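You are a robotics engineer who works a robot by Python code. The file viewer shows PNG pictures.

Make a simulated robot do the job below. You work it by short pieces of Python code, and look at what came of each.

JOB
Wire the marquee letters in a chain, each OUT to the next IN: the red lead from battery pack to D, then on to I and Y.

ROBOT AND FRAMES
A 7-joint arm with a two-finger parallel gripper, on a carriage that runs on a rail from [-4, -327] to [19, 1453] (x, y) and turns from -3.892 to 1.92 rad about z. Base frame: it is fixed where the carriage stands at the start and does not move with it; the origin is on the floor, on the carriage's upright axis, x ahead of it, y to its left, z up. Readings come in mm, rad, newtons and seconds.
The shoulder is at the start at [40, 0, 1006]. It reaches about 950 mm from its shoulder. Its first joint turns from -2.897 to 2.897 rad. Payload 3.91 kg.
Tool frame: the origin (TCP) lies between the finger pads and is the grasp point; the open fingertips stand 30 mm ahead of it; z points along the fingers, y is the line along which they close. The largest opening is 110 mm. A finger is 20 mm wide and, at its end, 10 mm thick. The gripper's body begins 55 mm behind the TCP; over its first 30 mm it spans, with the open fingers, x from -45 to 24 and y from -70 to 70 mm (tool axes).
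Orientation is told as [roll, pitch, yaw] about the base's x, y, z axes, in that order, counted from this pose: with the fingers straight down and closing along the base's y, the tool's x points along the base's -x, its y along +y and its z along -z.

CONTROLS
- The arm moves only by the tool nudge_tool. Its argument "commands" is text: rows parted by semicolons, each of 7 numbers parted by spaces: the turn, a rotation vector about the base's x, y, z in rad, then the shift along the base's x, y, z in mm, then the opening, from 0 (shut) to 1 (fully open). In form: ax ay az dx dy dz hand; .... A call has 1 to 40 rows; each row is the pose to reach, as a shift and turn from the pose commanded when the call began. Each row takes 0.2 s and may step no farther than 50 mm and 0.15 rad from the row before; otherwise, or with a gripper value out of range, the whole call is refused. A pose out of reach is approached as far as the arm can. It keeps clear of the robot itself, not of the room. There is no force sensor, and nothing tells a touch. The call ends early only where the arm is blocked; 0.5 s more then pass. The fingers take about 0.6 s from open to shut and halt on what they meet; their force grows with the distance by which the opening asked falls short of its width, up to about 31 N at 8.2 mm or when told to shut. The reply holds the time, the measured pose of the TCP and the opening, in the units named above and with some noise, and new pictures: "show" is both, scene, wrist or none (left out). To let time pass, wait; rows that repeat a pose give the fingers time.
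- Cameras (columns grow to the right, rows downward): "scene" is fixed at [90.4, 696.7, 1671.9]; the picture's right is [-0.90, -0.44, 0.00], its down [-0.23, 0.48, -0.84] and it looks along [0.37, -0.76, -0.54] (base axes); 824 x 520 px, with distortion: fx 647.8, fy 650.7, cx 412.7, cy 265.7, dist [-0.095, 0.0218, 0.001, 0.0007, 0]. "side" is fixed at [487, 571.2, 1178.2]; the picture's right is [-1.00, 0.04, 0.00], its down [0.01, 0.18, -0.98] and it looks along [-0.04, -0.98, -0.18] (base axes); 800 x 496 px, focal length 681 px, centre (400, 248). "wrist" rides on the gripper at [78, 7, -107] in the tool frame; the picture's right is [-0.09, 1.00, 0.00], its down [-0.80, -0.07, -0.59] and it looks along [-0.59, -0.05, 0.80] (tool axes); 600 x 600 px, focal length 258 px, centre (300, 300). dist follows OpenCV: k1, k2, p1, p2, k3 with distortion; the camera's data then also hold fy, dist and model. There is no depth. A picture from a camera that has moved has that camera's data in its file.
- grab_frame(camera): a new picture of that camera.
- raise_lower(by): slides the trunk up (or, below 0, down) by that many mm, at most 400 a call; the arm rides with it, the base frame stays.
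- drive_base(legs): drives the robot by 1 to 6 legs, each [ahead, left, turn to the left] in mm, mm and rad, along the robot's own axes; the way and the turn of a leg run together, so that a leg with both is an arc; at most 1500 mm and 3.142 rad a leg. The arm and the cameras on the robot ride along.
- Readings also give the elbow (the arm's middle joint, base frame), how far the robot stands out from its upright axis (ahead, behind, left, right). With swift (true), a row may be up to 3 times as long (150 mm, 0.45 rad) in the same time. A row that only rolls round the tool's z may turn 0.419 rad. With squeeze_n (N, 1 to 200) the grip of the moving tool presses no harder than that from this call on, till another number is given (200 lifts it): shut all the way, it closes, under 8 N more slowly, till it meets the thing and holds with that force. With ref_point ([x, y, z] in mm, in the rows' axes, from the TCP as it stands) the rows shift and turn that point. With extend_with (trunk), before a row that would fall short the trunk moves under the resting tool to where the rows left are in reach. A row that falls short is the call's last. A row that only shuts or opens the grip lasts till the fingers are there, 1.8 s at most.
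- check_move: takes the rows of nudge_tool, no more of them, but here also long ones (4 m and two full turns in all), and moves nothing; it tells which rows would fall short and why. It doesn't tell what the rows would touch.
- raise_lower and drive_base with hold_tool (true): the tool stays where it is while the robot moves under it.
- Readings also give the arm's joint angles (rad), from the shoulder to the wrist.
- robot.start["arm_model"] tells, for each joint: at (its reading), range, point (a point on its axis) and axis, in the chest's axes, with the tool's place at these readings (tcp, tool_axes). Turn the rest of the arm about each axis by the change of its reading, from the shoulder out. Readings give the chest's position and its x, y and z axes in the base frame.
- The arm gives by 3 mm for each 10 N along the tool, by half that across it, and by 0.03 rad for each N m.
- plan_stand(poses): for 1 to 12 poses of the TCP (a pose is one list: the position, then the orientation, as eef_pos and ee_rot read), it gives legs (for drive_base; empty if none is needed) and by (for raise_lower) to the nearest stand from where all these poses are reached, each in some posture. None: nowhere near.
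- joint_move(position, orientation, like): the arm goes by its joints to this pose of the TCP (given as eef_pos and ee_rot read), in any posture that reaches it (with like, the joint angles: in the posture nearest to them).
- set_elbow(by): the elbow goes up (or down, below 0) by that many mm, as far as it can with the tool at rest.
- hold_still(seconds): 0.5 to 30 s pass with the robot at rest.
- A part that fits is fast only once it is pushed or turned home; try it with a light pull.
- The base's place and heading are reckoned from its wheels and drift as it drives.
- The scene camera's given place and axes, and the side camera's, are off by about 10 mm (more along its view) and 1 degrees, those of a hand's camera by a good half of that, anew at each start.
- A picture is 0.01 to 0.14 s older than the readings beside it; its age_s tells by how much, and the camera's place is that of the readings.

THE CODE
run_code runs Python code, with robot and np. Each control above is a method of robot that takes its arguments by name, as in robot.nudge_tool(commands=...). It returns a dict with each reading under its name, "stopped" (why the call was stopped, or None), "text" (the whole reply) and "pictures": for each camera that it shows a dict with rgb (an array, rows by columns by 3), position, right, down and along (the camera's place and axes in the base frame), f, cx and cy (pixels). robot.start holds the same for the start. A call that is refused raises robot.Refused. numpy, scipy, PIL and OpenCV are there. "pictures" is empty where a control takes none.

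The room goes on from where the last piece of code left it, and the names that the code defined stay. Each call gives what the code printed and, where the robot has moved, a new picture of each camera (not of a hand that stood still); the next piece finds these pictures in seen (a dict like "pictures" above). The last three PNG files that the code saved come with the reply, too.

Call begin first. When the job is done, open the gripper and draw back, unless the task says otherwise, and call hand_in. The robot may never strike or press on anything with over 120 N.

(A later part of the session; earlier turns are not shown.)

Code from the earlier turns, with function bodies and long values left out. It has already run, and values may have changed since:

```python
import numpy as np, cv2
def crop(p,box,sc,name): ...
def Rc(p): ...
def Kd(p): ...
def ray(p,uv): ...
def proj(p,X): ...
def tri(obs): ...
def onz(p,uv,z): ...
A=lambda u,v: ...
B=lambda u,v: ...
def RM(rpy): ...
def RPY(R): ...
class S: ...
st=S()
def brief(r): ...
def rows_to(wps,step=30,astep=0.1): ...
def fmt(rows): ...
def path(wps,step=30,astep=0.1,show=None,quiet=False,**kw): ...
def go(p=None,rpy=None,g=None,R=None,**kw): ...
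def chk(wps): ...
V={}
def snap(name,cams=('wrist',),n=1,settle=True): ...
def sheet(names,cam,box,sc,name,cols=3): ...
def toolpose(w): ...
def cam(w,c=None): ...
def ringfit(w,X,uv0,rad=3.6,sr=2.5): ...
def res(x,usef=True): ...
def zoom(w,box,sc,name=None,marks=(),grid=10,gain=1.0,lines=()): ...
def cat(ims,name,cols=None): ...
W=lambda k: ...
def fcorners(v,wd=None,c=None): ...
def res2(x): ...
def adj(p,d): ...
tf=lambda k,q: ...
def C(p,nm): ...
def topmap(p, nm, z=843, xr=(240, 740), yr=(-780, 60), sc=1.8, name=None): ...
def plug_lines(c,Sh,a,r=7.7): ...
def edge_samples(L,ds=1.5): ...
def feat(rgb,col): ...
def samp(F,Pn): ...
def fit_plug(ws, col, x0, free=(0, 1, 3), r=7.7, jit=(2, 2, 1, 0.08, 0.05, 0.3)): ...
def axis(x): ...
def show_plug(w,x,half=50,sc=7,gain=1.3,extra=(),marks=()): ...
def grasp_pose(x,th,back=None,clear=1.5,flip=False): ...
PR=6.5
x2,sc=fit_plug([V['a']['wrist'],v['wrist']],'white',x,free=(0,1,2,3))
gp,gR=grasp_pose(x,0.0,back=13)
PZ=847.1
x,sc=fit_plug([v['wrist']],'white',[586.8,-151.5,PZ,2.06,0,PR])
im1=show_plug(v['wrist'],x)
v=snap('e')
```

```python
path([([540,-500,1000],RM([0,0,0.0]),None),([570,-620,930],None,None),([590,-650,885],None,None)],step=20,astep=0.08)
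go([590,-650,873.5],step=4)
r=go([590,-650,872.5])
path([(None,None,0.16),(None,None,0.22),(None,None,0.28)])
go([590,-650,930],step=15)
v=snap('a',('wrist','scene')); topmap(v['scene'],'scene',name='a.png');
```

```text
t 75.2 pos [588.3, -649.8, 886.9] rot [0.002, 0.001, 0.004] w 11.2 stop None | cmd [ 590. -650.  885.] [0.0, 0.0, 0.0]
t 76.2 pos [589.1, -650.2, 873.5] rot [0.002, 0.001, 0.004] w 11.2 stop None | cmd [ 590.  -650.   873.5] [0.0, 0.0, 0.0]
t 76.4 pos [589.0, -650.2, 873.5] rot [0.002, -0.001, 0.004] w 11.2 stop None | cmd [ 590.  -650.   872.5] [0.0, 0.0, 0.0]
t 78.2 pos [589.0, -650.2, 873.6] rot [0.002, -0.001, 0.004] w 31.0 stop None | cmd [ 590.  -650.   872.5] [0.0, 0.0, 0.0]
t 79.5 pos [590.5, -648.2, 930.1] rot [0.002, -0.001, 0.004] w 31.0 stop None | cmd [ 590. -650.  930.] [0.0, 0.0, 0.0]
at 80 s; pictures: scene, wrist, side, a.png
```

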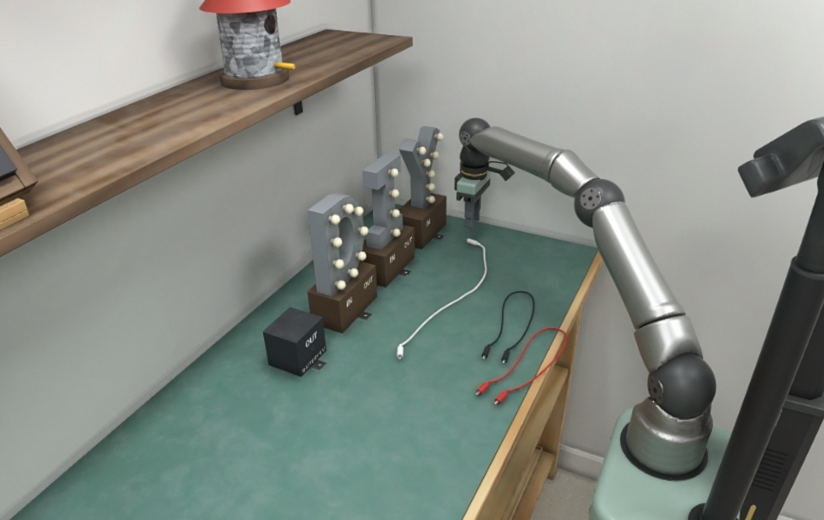

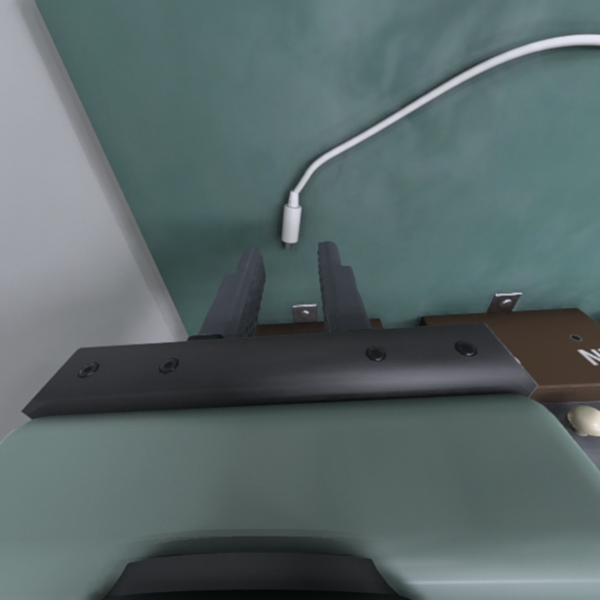

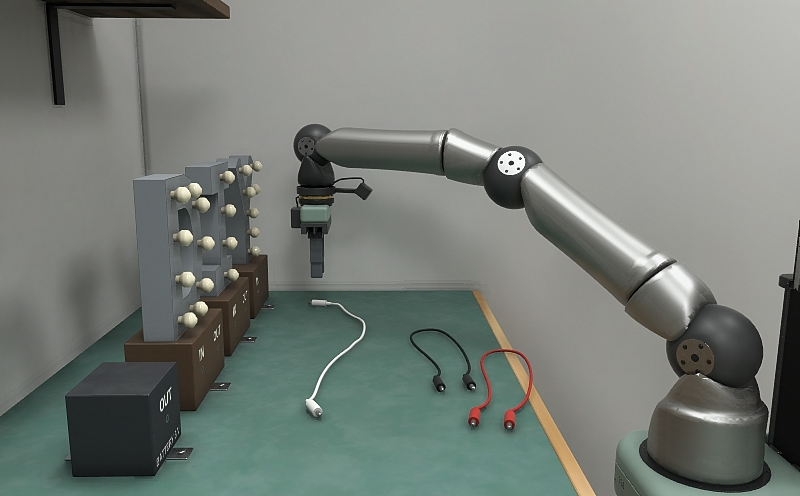

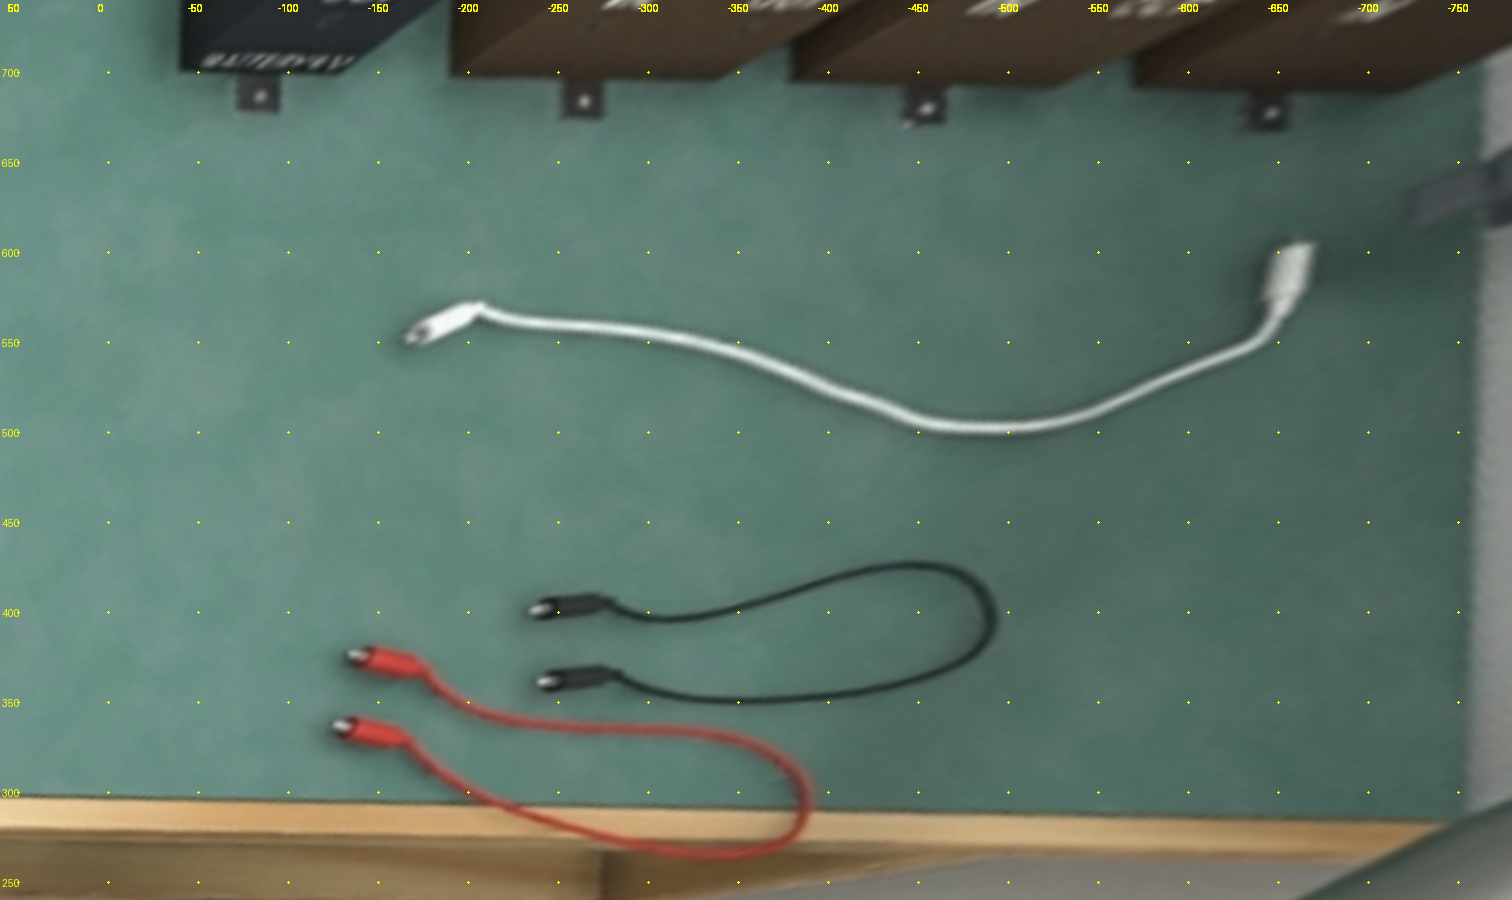

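```python
PR=6.2
def look_plug(x0,col,name='a',**kw):
    v=snap(name); x0=list(x0[:4])+[0,PR]; x0[2]=PZ
    x,sc=fit_plug([v['wrist']],col,x0,**kw); print('plug',x[:3],'yaw %.3f score %.1f'%(x[3],sc)); return x,v
def exact(p,R=None,tol=0.5,n=4,step=10):
    p=np.array(p,float); R=st.R if R is None else R
    r=go(p,R=R,quiet=True,step=step)
    for i in range(n):
        e=p-np.array(r['eef_pos'])
        if np.abs(e).max()<tol: break
        r=go(st.p+np.clip(e,-2,2)*0.8,quiet=True)
    brief(r); return r
x=np.array([551,-170,PZ,2.06,0,PR]); gp,gR=grasp_pose(x,0.0,back=13)
path([([560,-500,980],None,None),([555,-250,980],RM([0,0,2.06]),None),(gp+[0,0,40],gR,.28)])
x,v=look_plug(x,'white'); im1=show_plug(v['wrist'],x)
gp,gR=grasp_pose(x,0.0,back=13); go(gp+[0,0,14],R=gR)
x,v=look_plug(x,'white'); cat([im1,show_plug(v['wrist'],x)],'a.png')
```

```text
t 86.6 pos [556.3, -179.6, 910.5] rot [0.002, -0.001, 2.052] w 31.0 stop None | cmd [ 557.11 -181.48  912.1 ] [0.0, 0.0, 2.06]
plug [ 552.93 -170.38  847.1 ] yaw 1.993 score 37.7
t 87.7 pos [556.9, -181.1, 885.3] rot [0.0, -0.001, 1.992] w 31.0 stop None | cmd [ 558.26 -182.23  886.1 ] [0.0, 0.0, 1.993]
plug [ 550.86 -171.37  847.1 ] yaw 1.993 score 32.0
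at 88 s; pictures: scene, wrist, side, a.png
```

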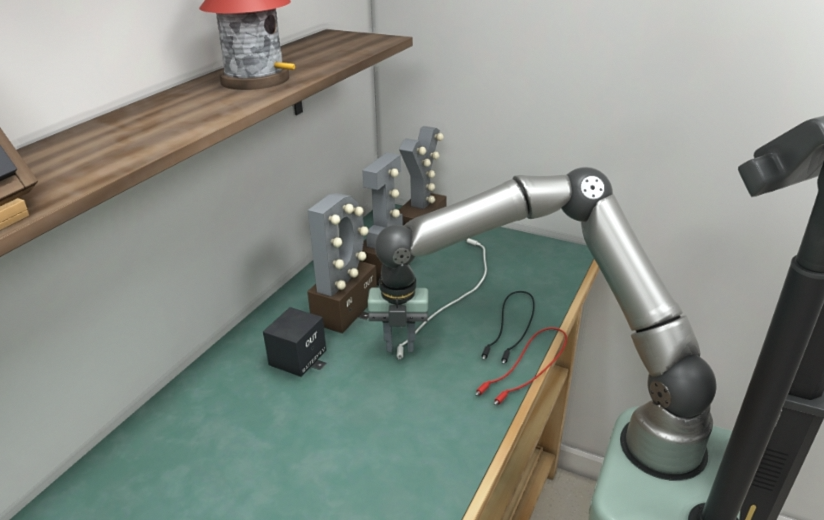

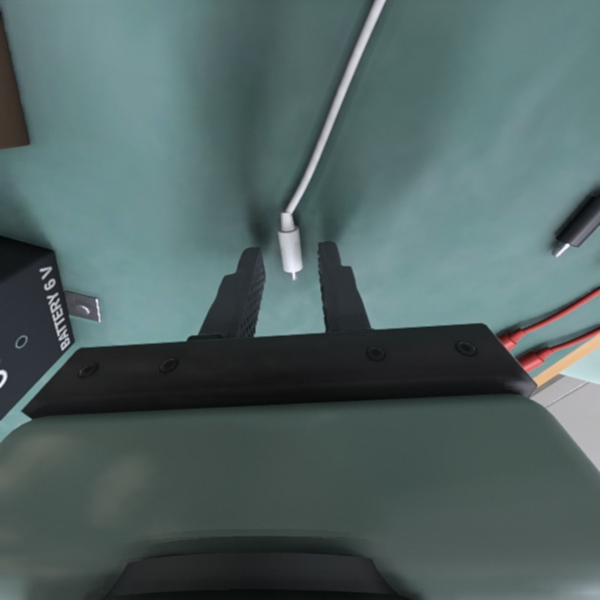

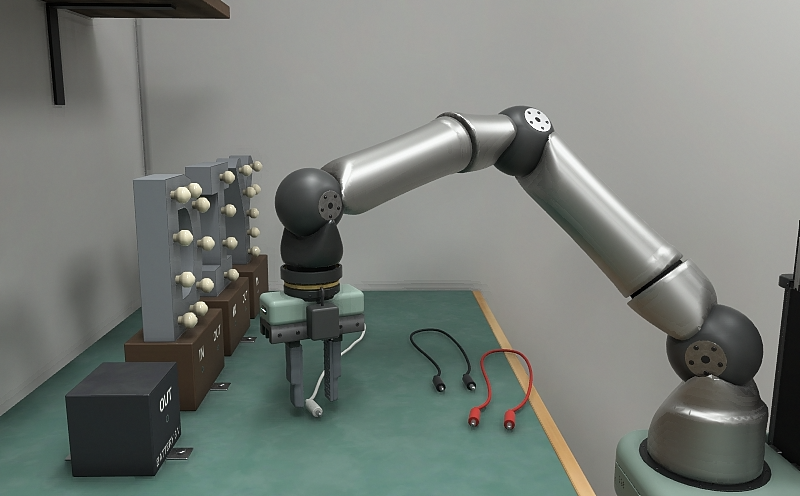

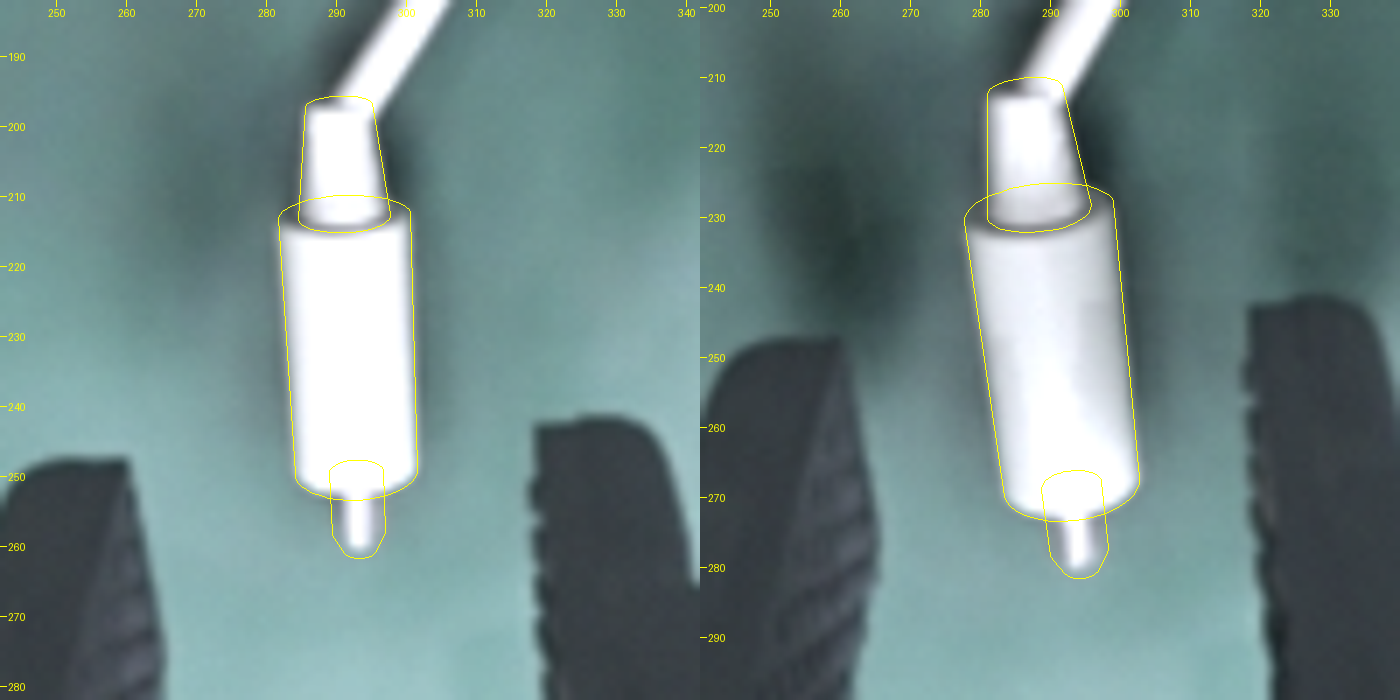

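```python
gp,gR=grasp_pose(x,0.0,back=13)
exact(gp+[0,0,0.5],gR,tol=1.0)
path([(None,None,0.0),(None,None,0.0)])
path([(st.p+[0,0,40],None,None),([540,-260,1020],RM([0,0,1.6]),None),([510,-500,1190],RM([0,0,0.8]),None),([420,-640,1130],RM([0,0,0.8]),None)],step=20,astep=0.08)
```

```text
t 88.8 pos [556.1, -183.3, 871.7] rot [0.002, -0.001, 1.992] w 31.0 stop None | cmd [ 556.19 -183.23  872.6 ] [0.0, 0.0, 1.993]
t 89.6 pos [556.0, -183.2, 871.8] rot [0.0, -0.001, 1.992] w 11.0 stop None | cmd [ 556.19 -183.23  872.6 ] [0.0, 0.0, 1.993]
!! time_s: 95.3
eef_pos: [510.1, -492.7, 1185.6]
ee_rot: [-0.001, 0.001, 0.822]
gripper_width: 11.0
joint angles: [0.518, 0.49, 0.18, 0.646, -0.094, 2.007, -1.218]
elbow: [225.5, -367.4, 1202.9]
out of reach, approached as far as the arm can: row 24 (row 24: joint 6 at its end (1 is at the shoulder); short by 9.0 mm and 0.017 rad)
joints allow a turn about the tool's z of: [4.363, -1.745]
trunk travel left (down, up): [-331.0, 259.0]
robot x, y, heading: [-6.0, -267.6, 0.006]
stands out: [569.0, 209.0, 1935.0, 299.0]
chest position: [-2.3, -270.8, 885.8]
chest axes: [[1.0, 0.0032, 0.0], [-0.0032, 1.0, 0.0001], [0.0, -0.0001, 1.0]]
Traceback (most recent call last):
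  File "code22", line 5, in <module>
    path([(st.p+[0,0,40],None,None),([540,-260,1020],RM([0,0,1.6]),None),([510,-500,1190],RM([0,0,0.8]),None),([420,-640,1130],RM([0,0,0.8]),None)],step=20,astep=0.08)
    ~~~~^^^^^^^^^^^^^^^^^^^^^^^^^^^^^^^^^^^^^^^^^^^^^^^^^^^^^^^^^^^^^^^^^^^^^^^^^^^^^^^^^^^^^^^^^^^^^^^^^^^^^^^^^^^^^^^^^^^^^^^^^^^^^^^^^^^^^^^^^^^^^^^^^^^^^^^^^^^^^^^
  File "code3", line 32, in path
    raise RuntimeError('move fell short')
RuntimeError: move fell short
at 95 s; pictures: scene, wrist, side
```

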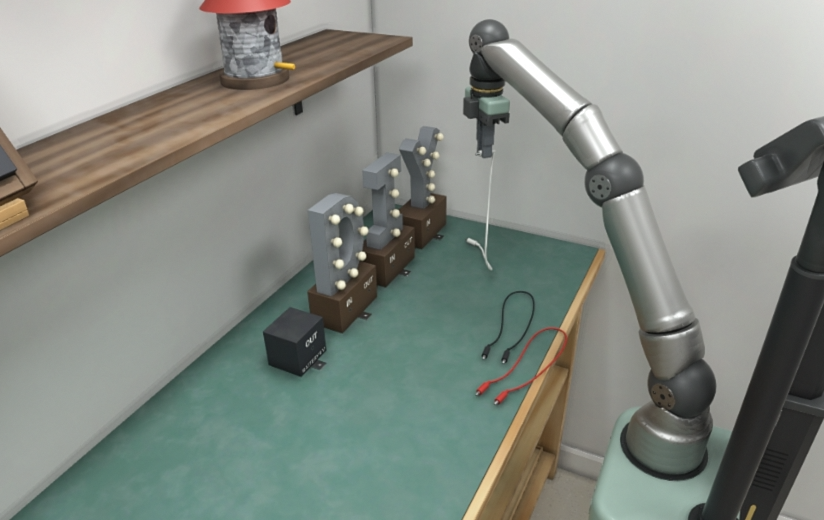

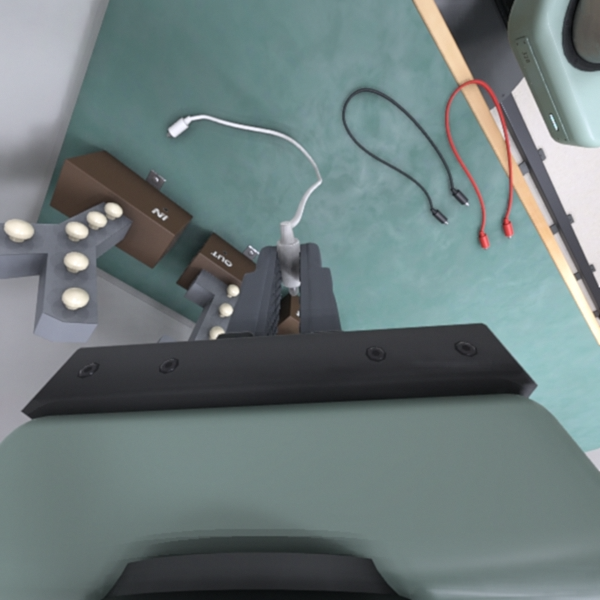

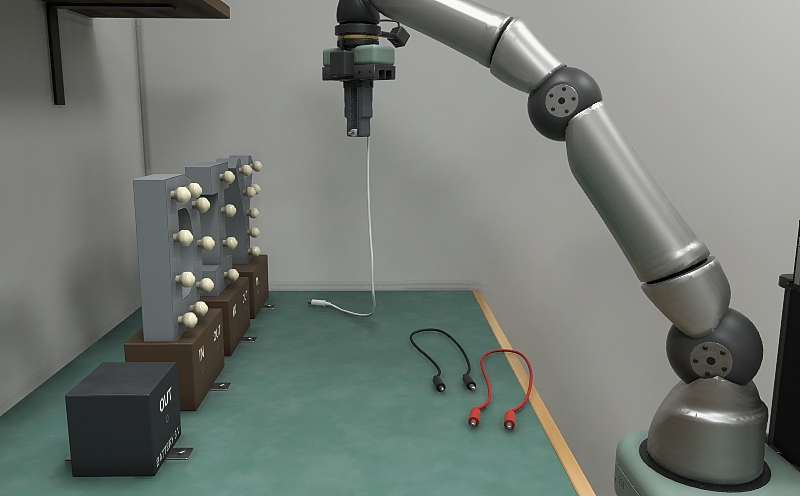

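```python
def resync(r=None):
    r=r or robot.hold_still(seconds=0.5); st.p=np.array(r['eef_pos'],float); st.R=RM(r['ee_rot']); st.last=r
resync()
def raw(wps,step=20,astep=0.08):
    rows=rows_to(wps,step,astep); r=robot.nudge_tool(commands=fmt(rows)); st.p,st.R,st.g=rows[-1]; st.last=r; brief(r); return r
r=raw([([470,-500,1150],None,None)])
resync(r)
_path=path
def path(wps,step=30,astep=0.1,check=True,**kw):
    if check and (len(wps)>1 or wps[0][0] is not None) and max([np.linalg.norm(np.array(w[0])-st.p) for w in wps if w[0] is not None]+[0])>40:
        t=robot.check_move(commands=fmt(rows_to(wps,80,0.3)[:40]))['text']
        if 'every row is in reach' not in t: print(t); raise RuntimeError('not in reach')
    return _path(wps,step,astep,**kw)
path([([440,-640,1110],RM([0,0,0.8]),None),([400,-640,1040],RM([0,0,0.8]),None)],step=20,astep=0.08)
```

```text
t 96.9 pos [471.4, -499.3, 1149.6] rot [-0.001, 0.001, 0.822] w 11.0 stop None | cmd [ 470. -500. 1150.] [-0.001, 0.002, 0.822]
t 99.9 pos [399.9, -641.7, 1039.7] rot [0.0, -0.001, 0.805] w 11.0 stop None | cmd [ 400. -640. 1040.] [0.0, 0.0, 0.8]
at 100 s; pictures: scene, wrist, side
```

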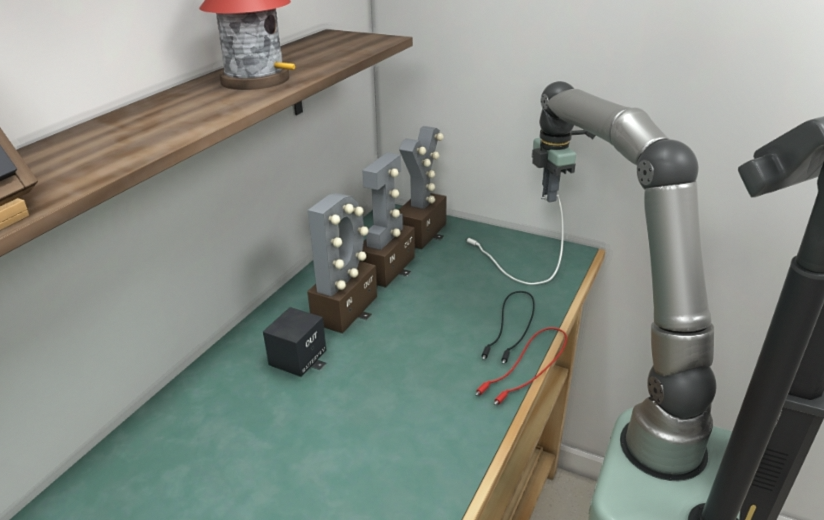

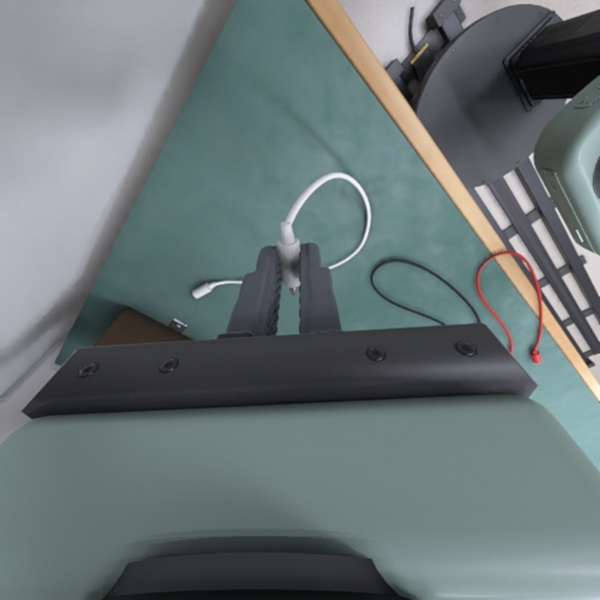

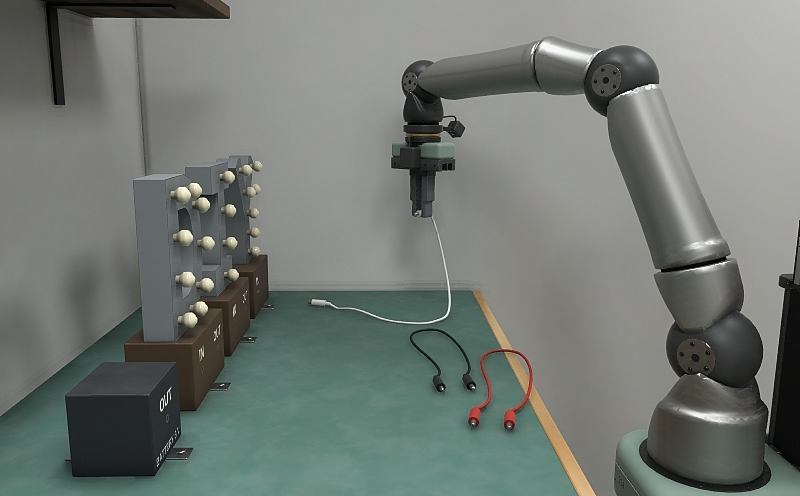

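```python
path([([400,-660,970],RM([0,0,0.0]),None),([450,-665,915],None,None),([490,-665,885],None,None)],step=15,astep=0.08)
go([490,-665,873.5],step=4)
path([(None,None,0.16),(None,None,0.22),(None,None,0.28)])
path([([490,-665,930],None,None),([520,-560,1000],None,None)],step=20)
v=snap('a',('wrist','scene')); topmap(v['scene'],'scene',name='a.png');
```

```text
t 104.1 pos [490.1, -665.4, 884.4] rot [0.001, 0.001, 0.0] w 11.0 stop None | cmd [ 490. -665.  885.] [0.0, 0.0, 0.0]
t 105.0 pos [488.9, -665.4, 872.8] rot [0.002, 0.001, 0.0] w 11.0 stop None | cmd [ 490.  -665.   873.5] [0.0, 0.0, 0.0]
t 106.4 pos [489.0, -665.4, 872.9] rot [0.002, -0.001, 0.0] w 31.1 stop None | cmd [ 490.  -665.   873.5] [0.0, 0.0, 0.0]
t 108.9 pos [519.4, -561.0, 1002.5] rot [0.001, -0.001, 0.0] w 31.1 stop None | cmd [ 520. -560. 1000.] [0.0, 0.0, 0.0]
at 109 s; pictures: scene, wrist, side, a.png
```

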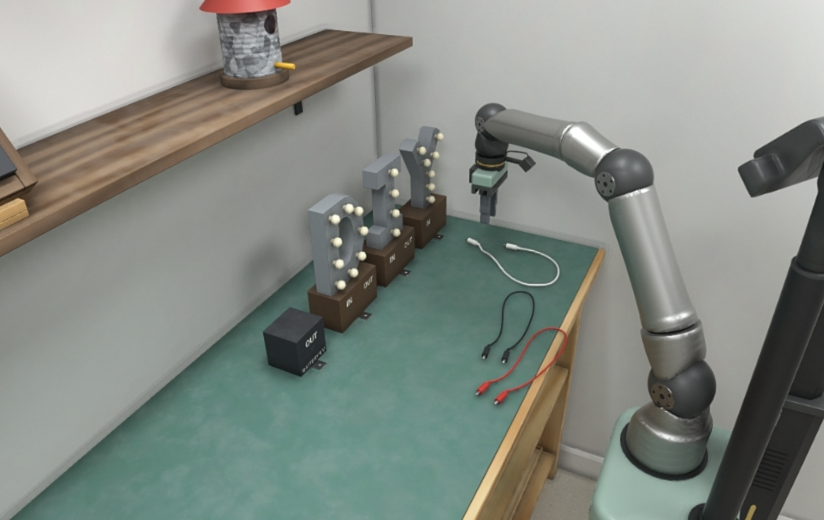

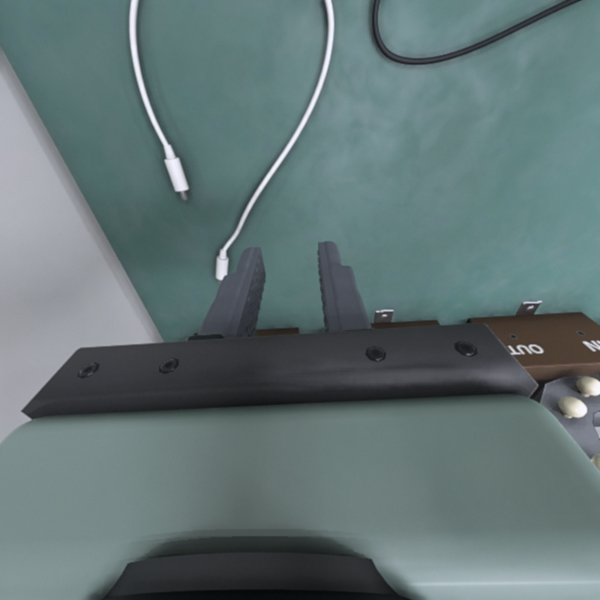

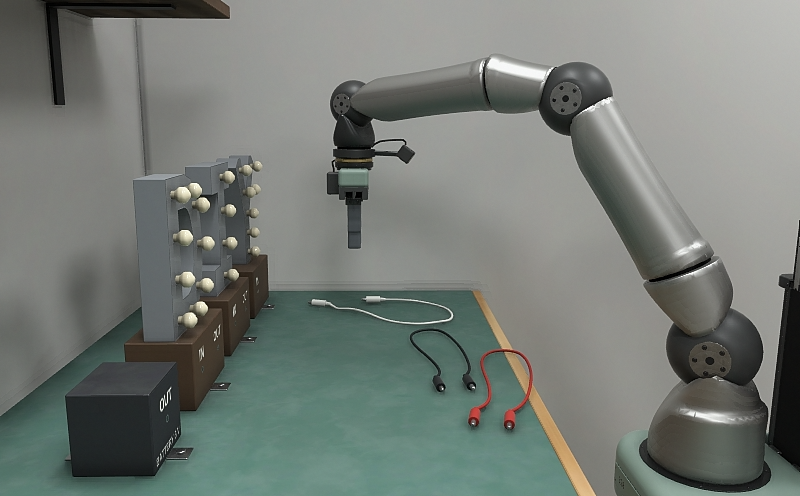

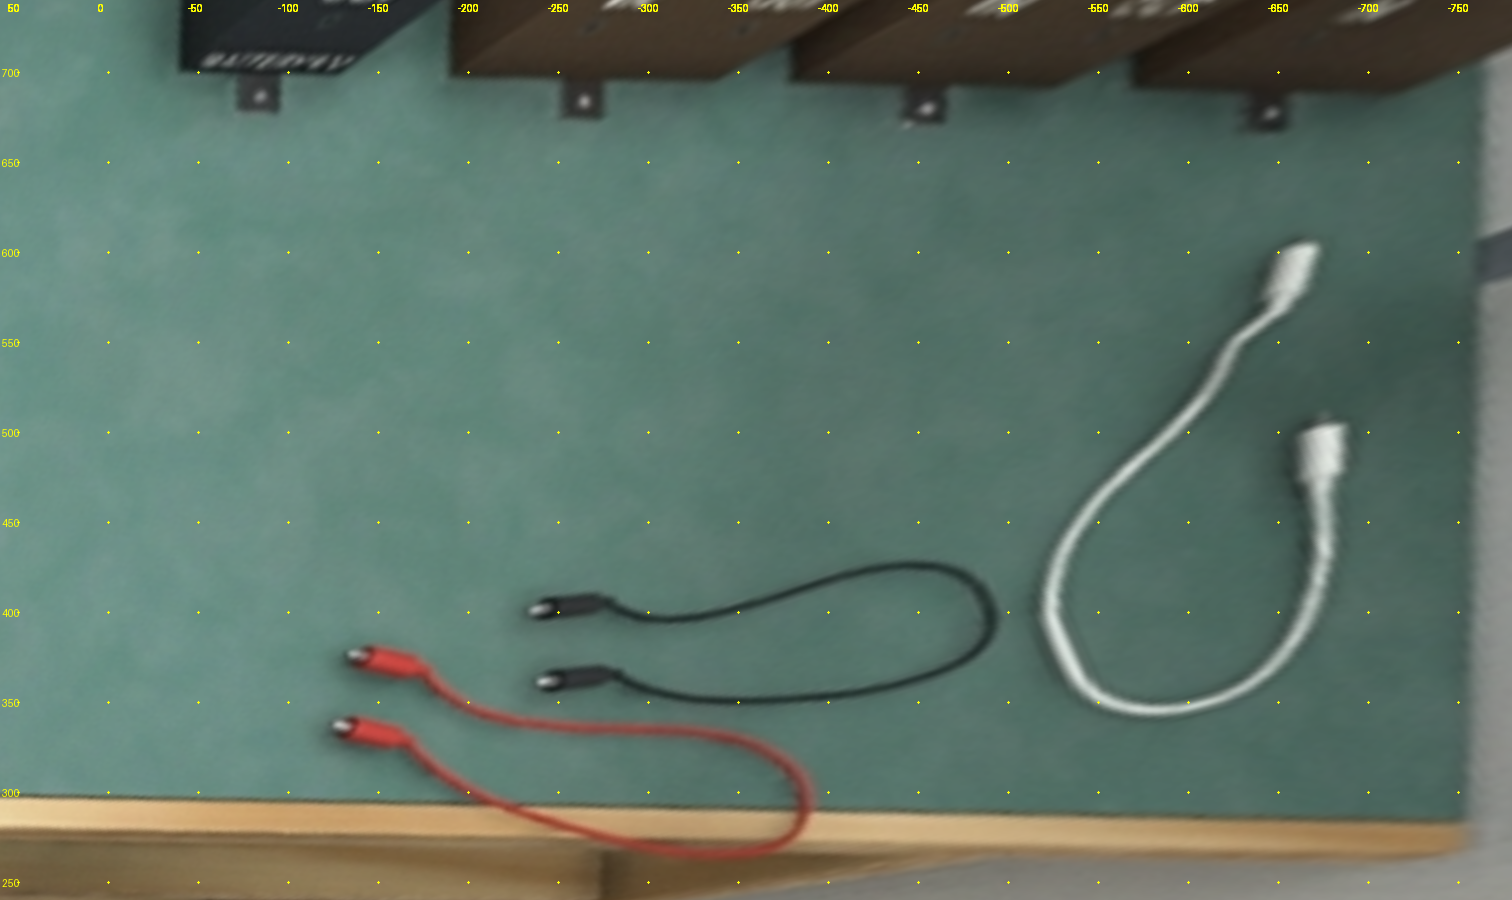

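```python
def hover(x,col,th,via=(),back=None,h=40,g=0.28):
    x=np.array([x[0],x[1],PZ,x[-1] if len(x)==3 else x[3],0,PR],float)
    if th==0 and back is None: back=13
    gp,gR=grasp_pose(x,th,back=back)
    path(list(via)+[(gp+[0,0,h+25],gR,g),(gp+[0,0,h],gR,g)])
    x,v=look_plug(x,col); im1=show_plug(v['wrist'],x,gain=1.6)
    gp,gR=grasp_pose(x,th,back=back); go(gp+[0,0,16],R=gR)
    x,v=look_plug(x,col); cat([im1,show_plug(v['wrist'],x,gain=1.6)],'a.png'); print(v['q'])
    return x
x=hover([402,-247,1.66],'black',0,via=[([430,-300,1000],RM([0,0,1.66]),None)])
```

```text
t 114.0 pos [402.6, -261.1, 909.1] rot [0.0, -0.001, 1.659] w 31.1 stop None | cmd [ 403.16 -259.95  912.1 ] [0.0, 0.0, 1.66]
plug [ 397.67 -239.6   847.1 ] yaw 1.673 score 20.1
t 115.0 pos [396.8, -253.3, 885.8] rot [0.002, -0.001, 1.674] w 31.1 stop None | cmd [ 399.   -252.54  888.1 ] [0.0, 0.0, 1.673]
plug [ 399.98 -242.74  847.1 ] yaw 1.762 score 17.8
[0.307, 0.017, 0.356, 2.159, -0.005, 0.967, -1.62]
at 116 s; pictures: scene, wrist, side, a.png
```

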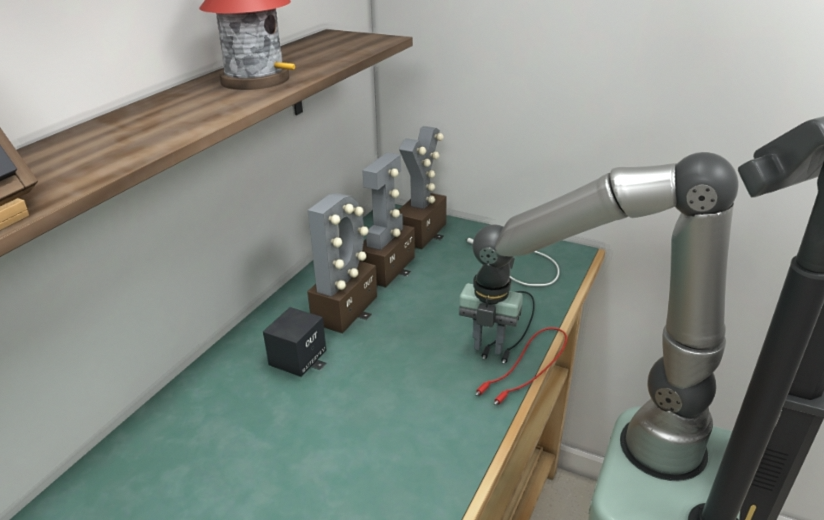

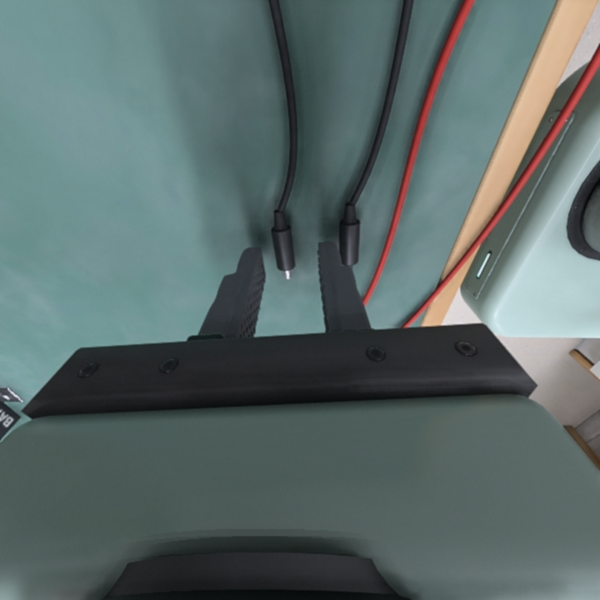

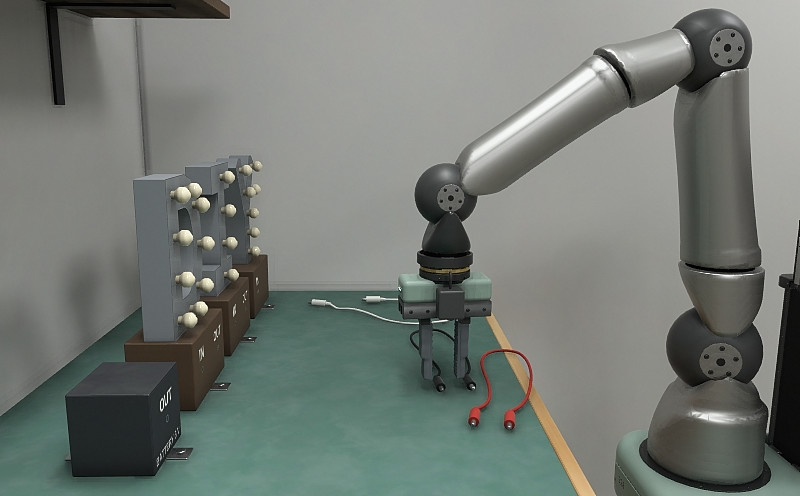

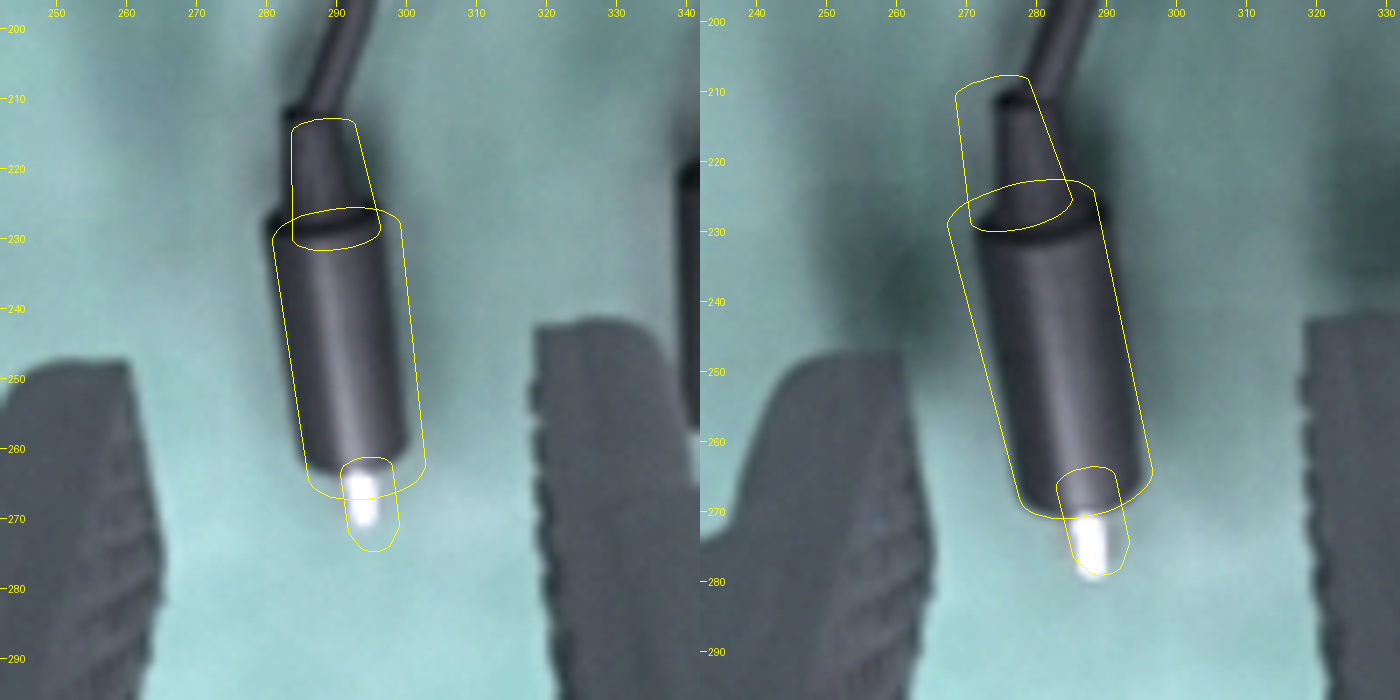

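```python
_feat=feat
def feat(rgb,col):
    if col=='black': return -np.clip(rgb[...,1].astype(float),25,75)
    return _feat(rgb,col)
PR=5.8
x,sc=fit_plug([V['a']['wrist']],'black',[*x[:3],1.67,0,PR]); print(x,x[3],sc)
im1=show_plug(V['a']['wrist'],x,gain=1.6)
def grab(x,th,back=None,clear=1.5):
    if th==0 and back is None: back=13
    gp,gR=grasp_pose(x,th,back=back,clear=clear)
    off=st.p-np.array(st.last['eef_pos'])
    go(gp+off+[0,0,7],R=gR,quiet=True,step=6)
    off=st.p-np.array(st.last['eef_pos'])
    r=go(gp+off,R=gR,quiet=True,step=4)
    for i in range(3):
        e=gp-np.array(r['eef_pos'])
        if np.abs(e).max()<0.9: break
        r=go(st.p+np.clip(e,-2,2)*0.8,quiet=True)
    print('target',gp); brief(r)
    v0=snap('pre')
    path([(None,None,0.0),(None,None,0.0)])
    return snap('held')
v=grab(x,0)
cat([im1,show_plug(V['pre']['wrist'],x,gain=1.6),show_plug(v['wrist'],x,gain=1.6)],'a.png')
assert 9<v['w']<13
path([(st.p+[0,0,40],None,None),([440,-320,990],RM([0,0,1.0]),None),([520,-420,960],RM([0,0,0.0]),None),([600,-440,885],None,None)],step=20,astep=0.08)
def place(p,up=55):
    off=st.p-np.array(st.last['eef_pos']); go(np.array(p)+off,step=4)
    path([(None,None,0.16),(None,None,0.22),(None,None,0.28)],quiet=True)
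    go(st.p+[0,0,up],step=15)
place([600,-440,873])
```

```text
[ 400.41 -242.53  847.1     1.68    0.      5.8 ] 1.6764670863565265 23.996540094118814
target [ 401.78 -255.46  872.1 ]
t 117.1 pos [401.2, -255.4, 871.6] rot [0.001, -0.001, 1.673] w 31.1 stop None | cmd [ 402.47 -254.85  874.2 ] [0.0, 0.0, 1.676]
t 118.3 pos [401.1, -255.3, 871.5] rot [-0.001, -0.003, 1.675] w 11.1 stop None | cmd [ 402.47 -254.85  874.2 ] [0.0, 0.0, 1.676]
t 125.3 pos [599.0, -441.1, 885.1] rot [-0.002, 0.0, 0.005] w 11.1 stop None | cmd [ 600. -440.  885.] [0.0, 0.0, 0.0]
t 126.3 pos [600.1, -439.8, 873.9] rot [-0.001, 0.0, 0.005] w 11.1 stop None | cmd [ 601.  -438.9  872.9] [0.0, 0.0, 0.0]
t 129.0 pos [599.8, -440.1, 928.3] rot [0.001, 0.001, -0.002] w 31.0 stop None | cmd [ 601.  -438.9  927.9] [0.0, 0.0, 0.0]
at 129 s; pictures: scene, wrist, side
```

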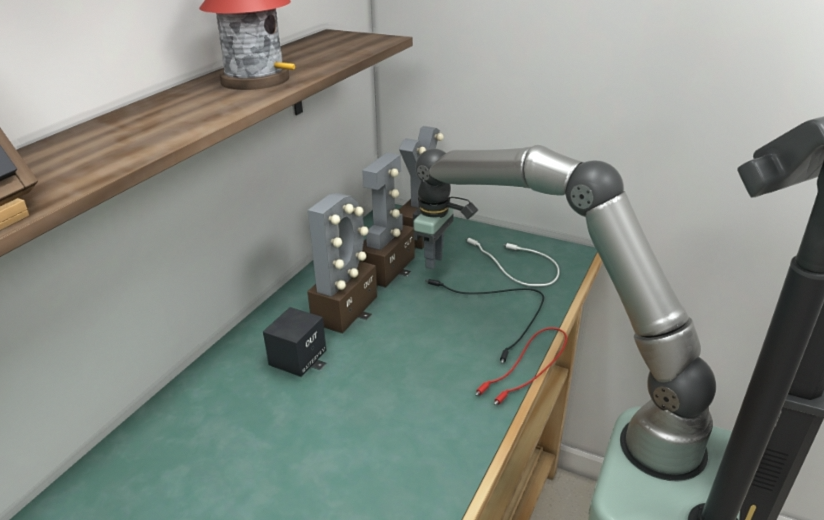

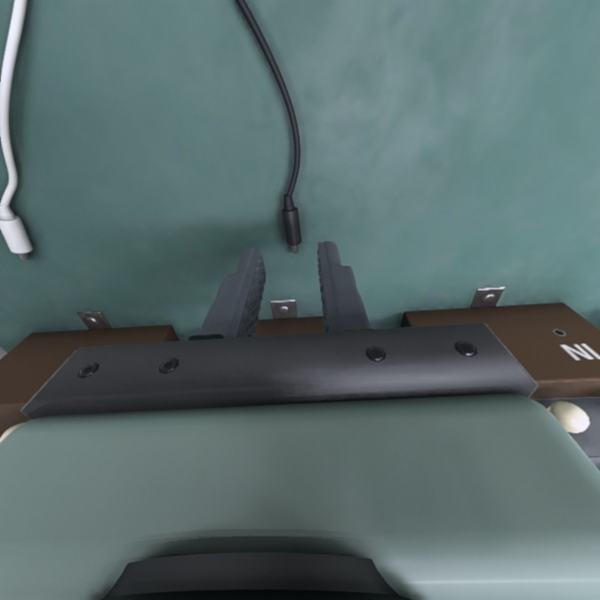

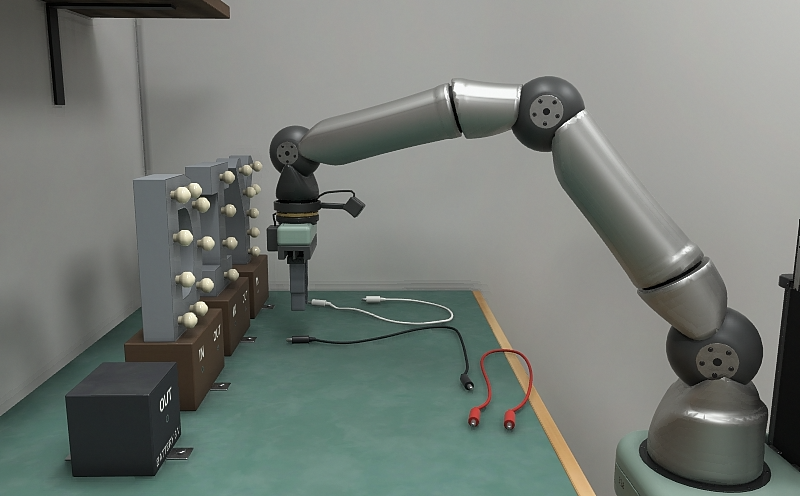

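```python
x=hover([360,-246,1.68],'black',0,via=[([520,-400,980],None,None),([400,-280,980],RM([0,0,1.68]),None)],g=0.18)
v=V['a']; topmap(v['wrist'],'wrist',z=843,xr=(310,410),yr=(-320,-210),sc=8,name='b.png');
```

```text
t 134.5 pos [359.7, -262.2, 911.2] rot [-0.001, 0.0, 1.68] w 19.7 stop None | cmd [ 361.42 -258.92  912.1 ] [0.0, 0.0, 1.68]
plug [ 364.42 -247.08  847.1 ] yaw 1.684 score 24.4
t 135.8 pos [362.8, -262.7, 887.6] rot [0.002, 0.0, 1.687] w 19.7 stop None | cmd [ 365.89 -260.    888.1 ] [0.0, 0.0, 1.684]
plug [ 364.32 -246.3   847.1 ] yaw 1.684 score 24.2
[0.312, -0.079, 0.318, 2.251, 0.03, 0.965, -1.696]
at 136 s; pictures: scene, wrist, side, a.png, b.png
```

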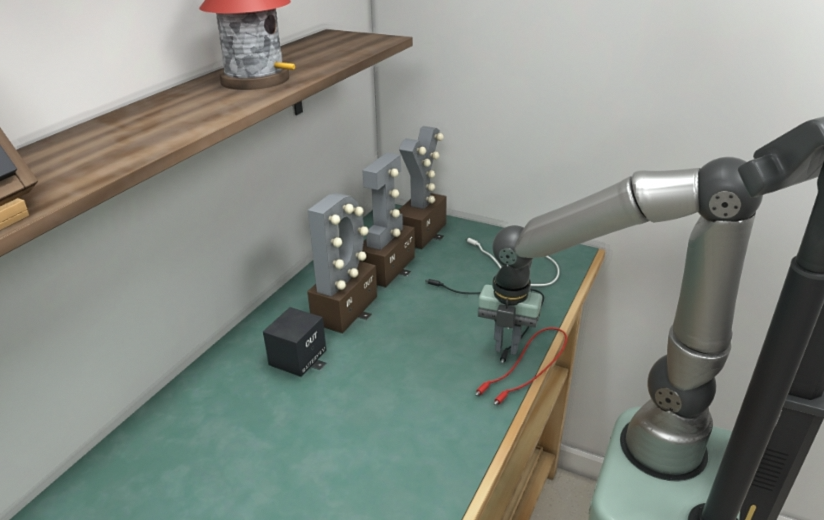

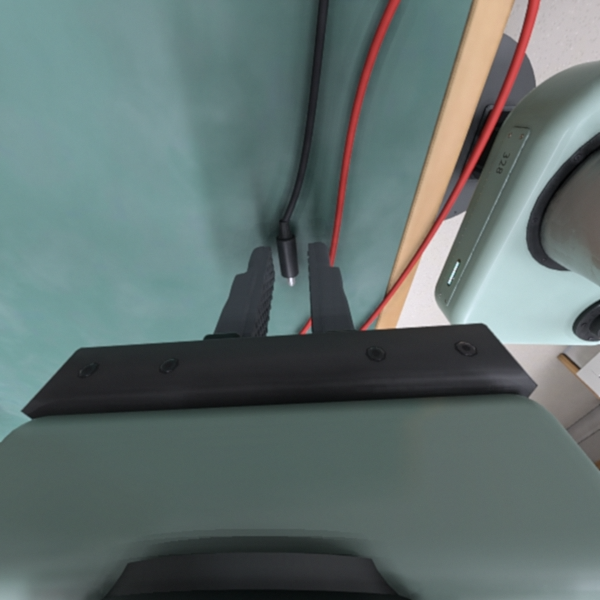

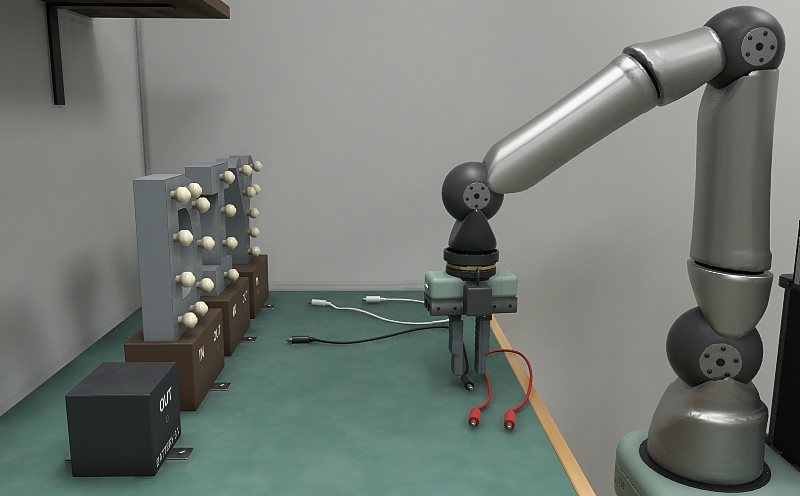

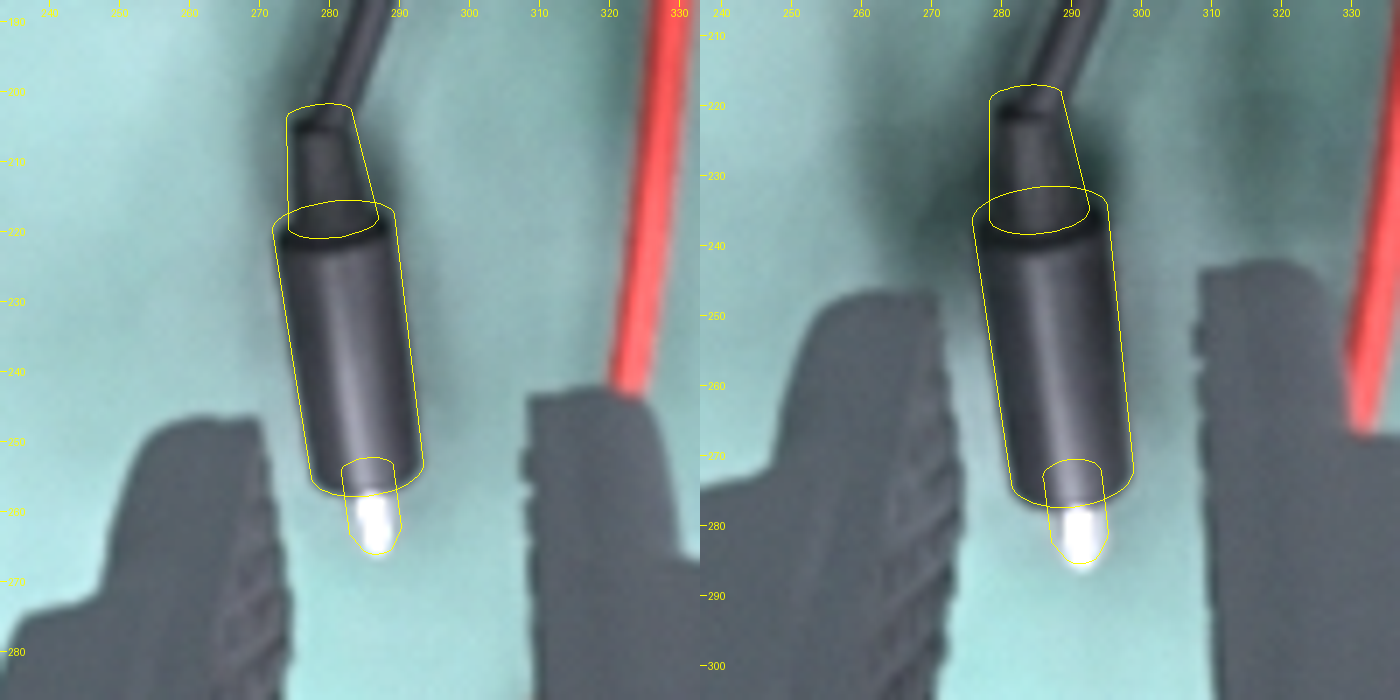

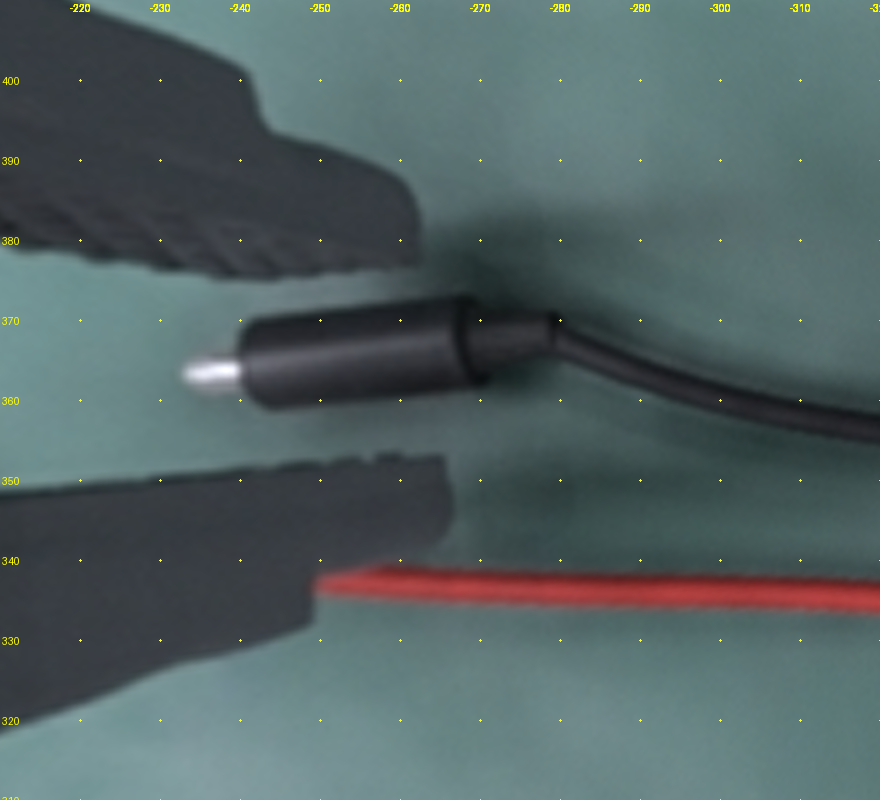

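```python
v=grab(x,0)
assert 9<v['w']<13
path([(st.p+[0,0,40],None,None),([410,-300,960],RM([0,0,0.8]),None),([500,-340,930],RM([0,0,0.0]),None),([590,-345,885],None,None)],step=20,astep=0.08)
place([590,-345,873])
go([520,-250,1000])
v=snap('a',('wrist','scene')); topmap(v['scene'],'scene',name='a.png');
```

```text
target [ 365.79 -259.22  872.1 ]
t 139.0 pos [365.6, -260.1, 872.4] rot [0.002, 0.0, 1.687] w 19.7 stop None | cmd [ 366.83 -257.88  872.72] [0.0, 0.0, 1.684]
t 140.3 pos [365.5, -260.1, 872.4] rot [0.002, 0.0, 1.687] w 10.8 stop None | cmd [ 366.83 -257.88  872.72] [0.0, 0.0, 1.684]
t 147.3 pos [589.0, -345.4, 885.4] rot [0.002, 0.0, 0.001] w 10.8 stop None | cmd [ 590. -345.  885.] [0.0, 0.0, 0.0]
t 148.4 pos [590.0, -345.3, 871.5] rot [0.002, 0.0, 0.001] w 10.8 stop None | cmd [ 591.  -344.6  872.6] [0.0, 0.0, 0.0]
t 151.3 pos [591.4, -347.3, 926.9] rot [0.002, 0.0, 0.001] w 30.9 stop None | cmd [ 591.  -344.6  927.6] [0.0, 0.0, 0.0]
t 152.8 pos [518.9, -251.9, 1000.0] rot [0.002, 0.0, -0.001] w 30.9 stop None | cmd [ 520. -250. 1000.] [0.0, 0.0, 0.0]
at 153 s; pictures: scene, wrist, side, a.png
```

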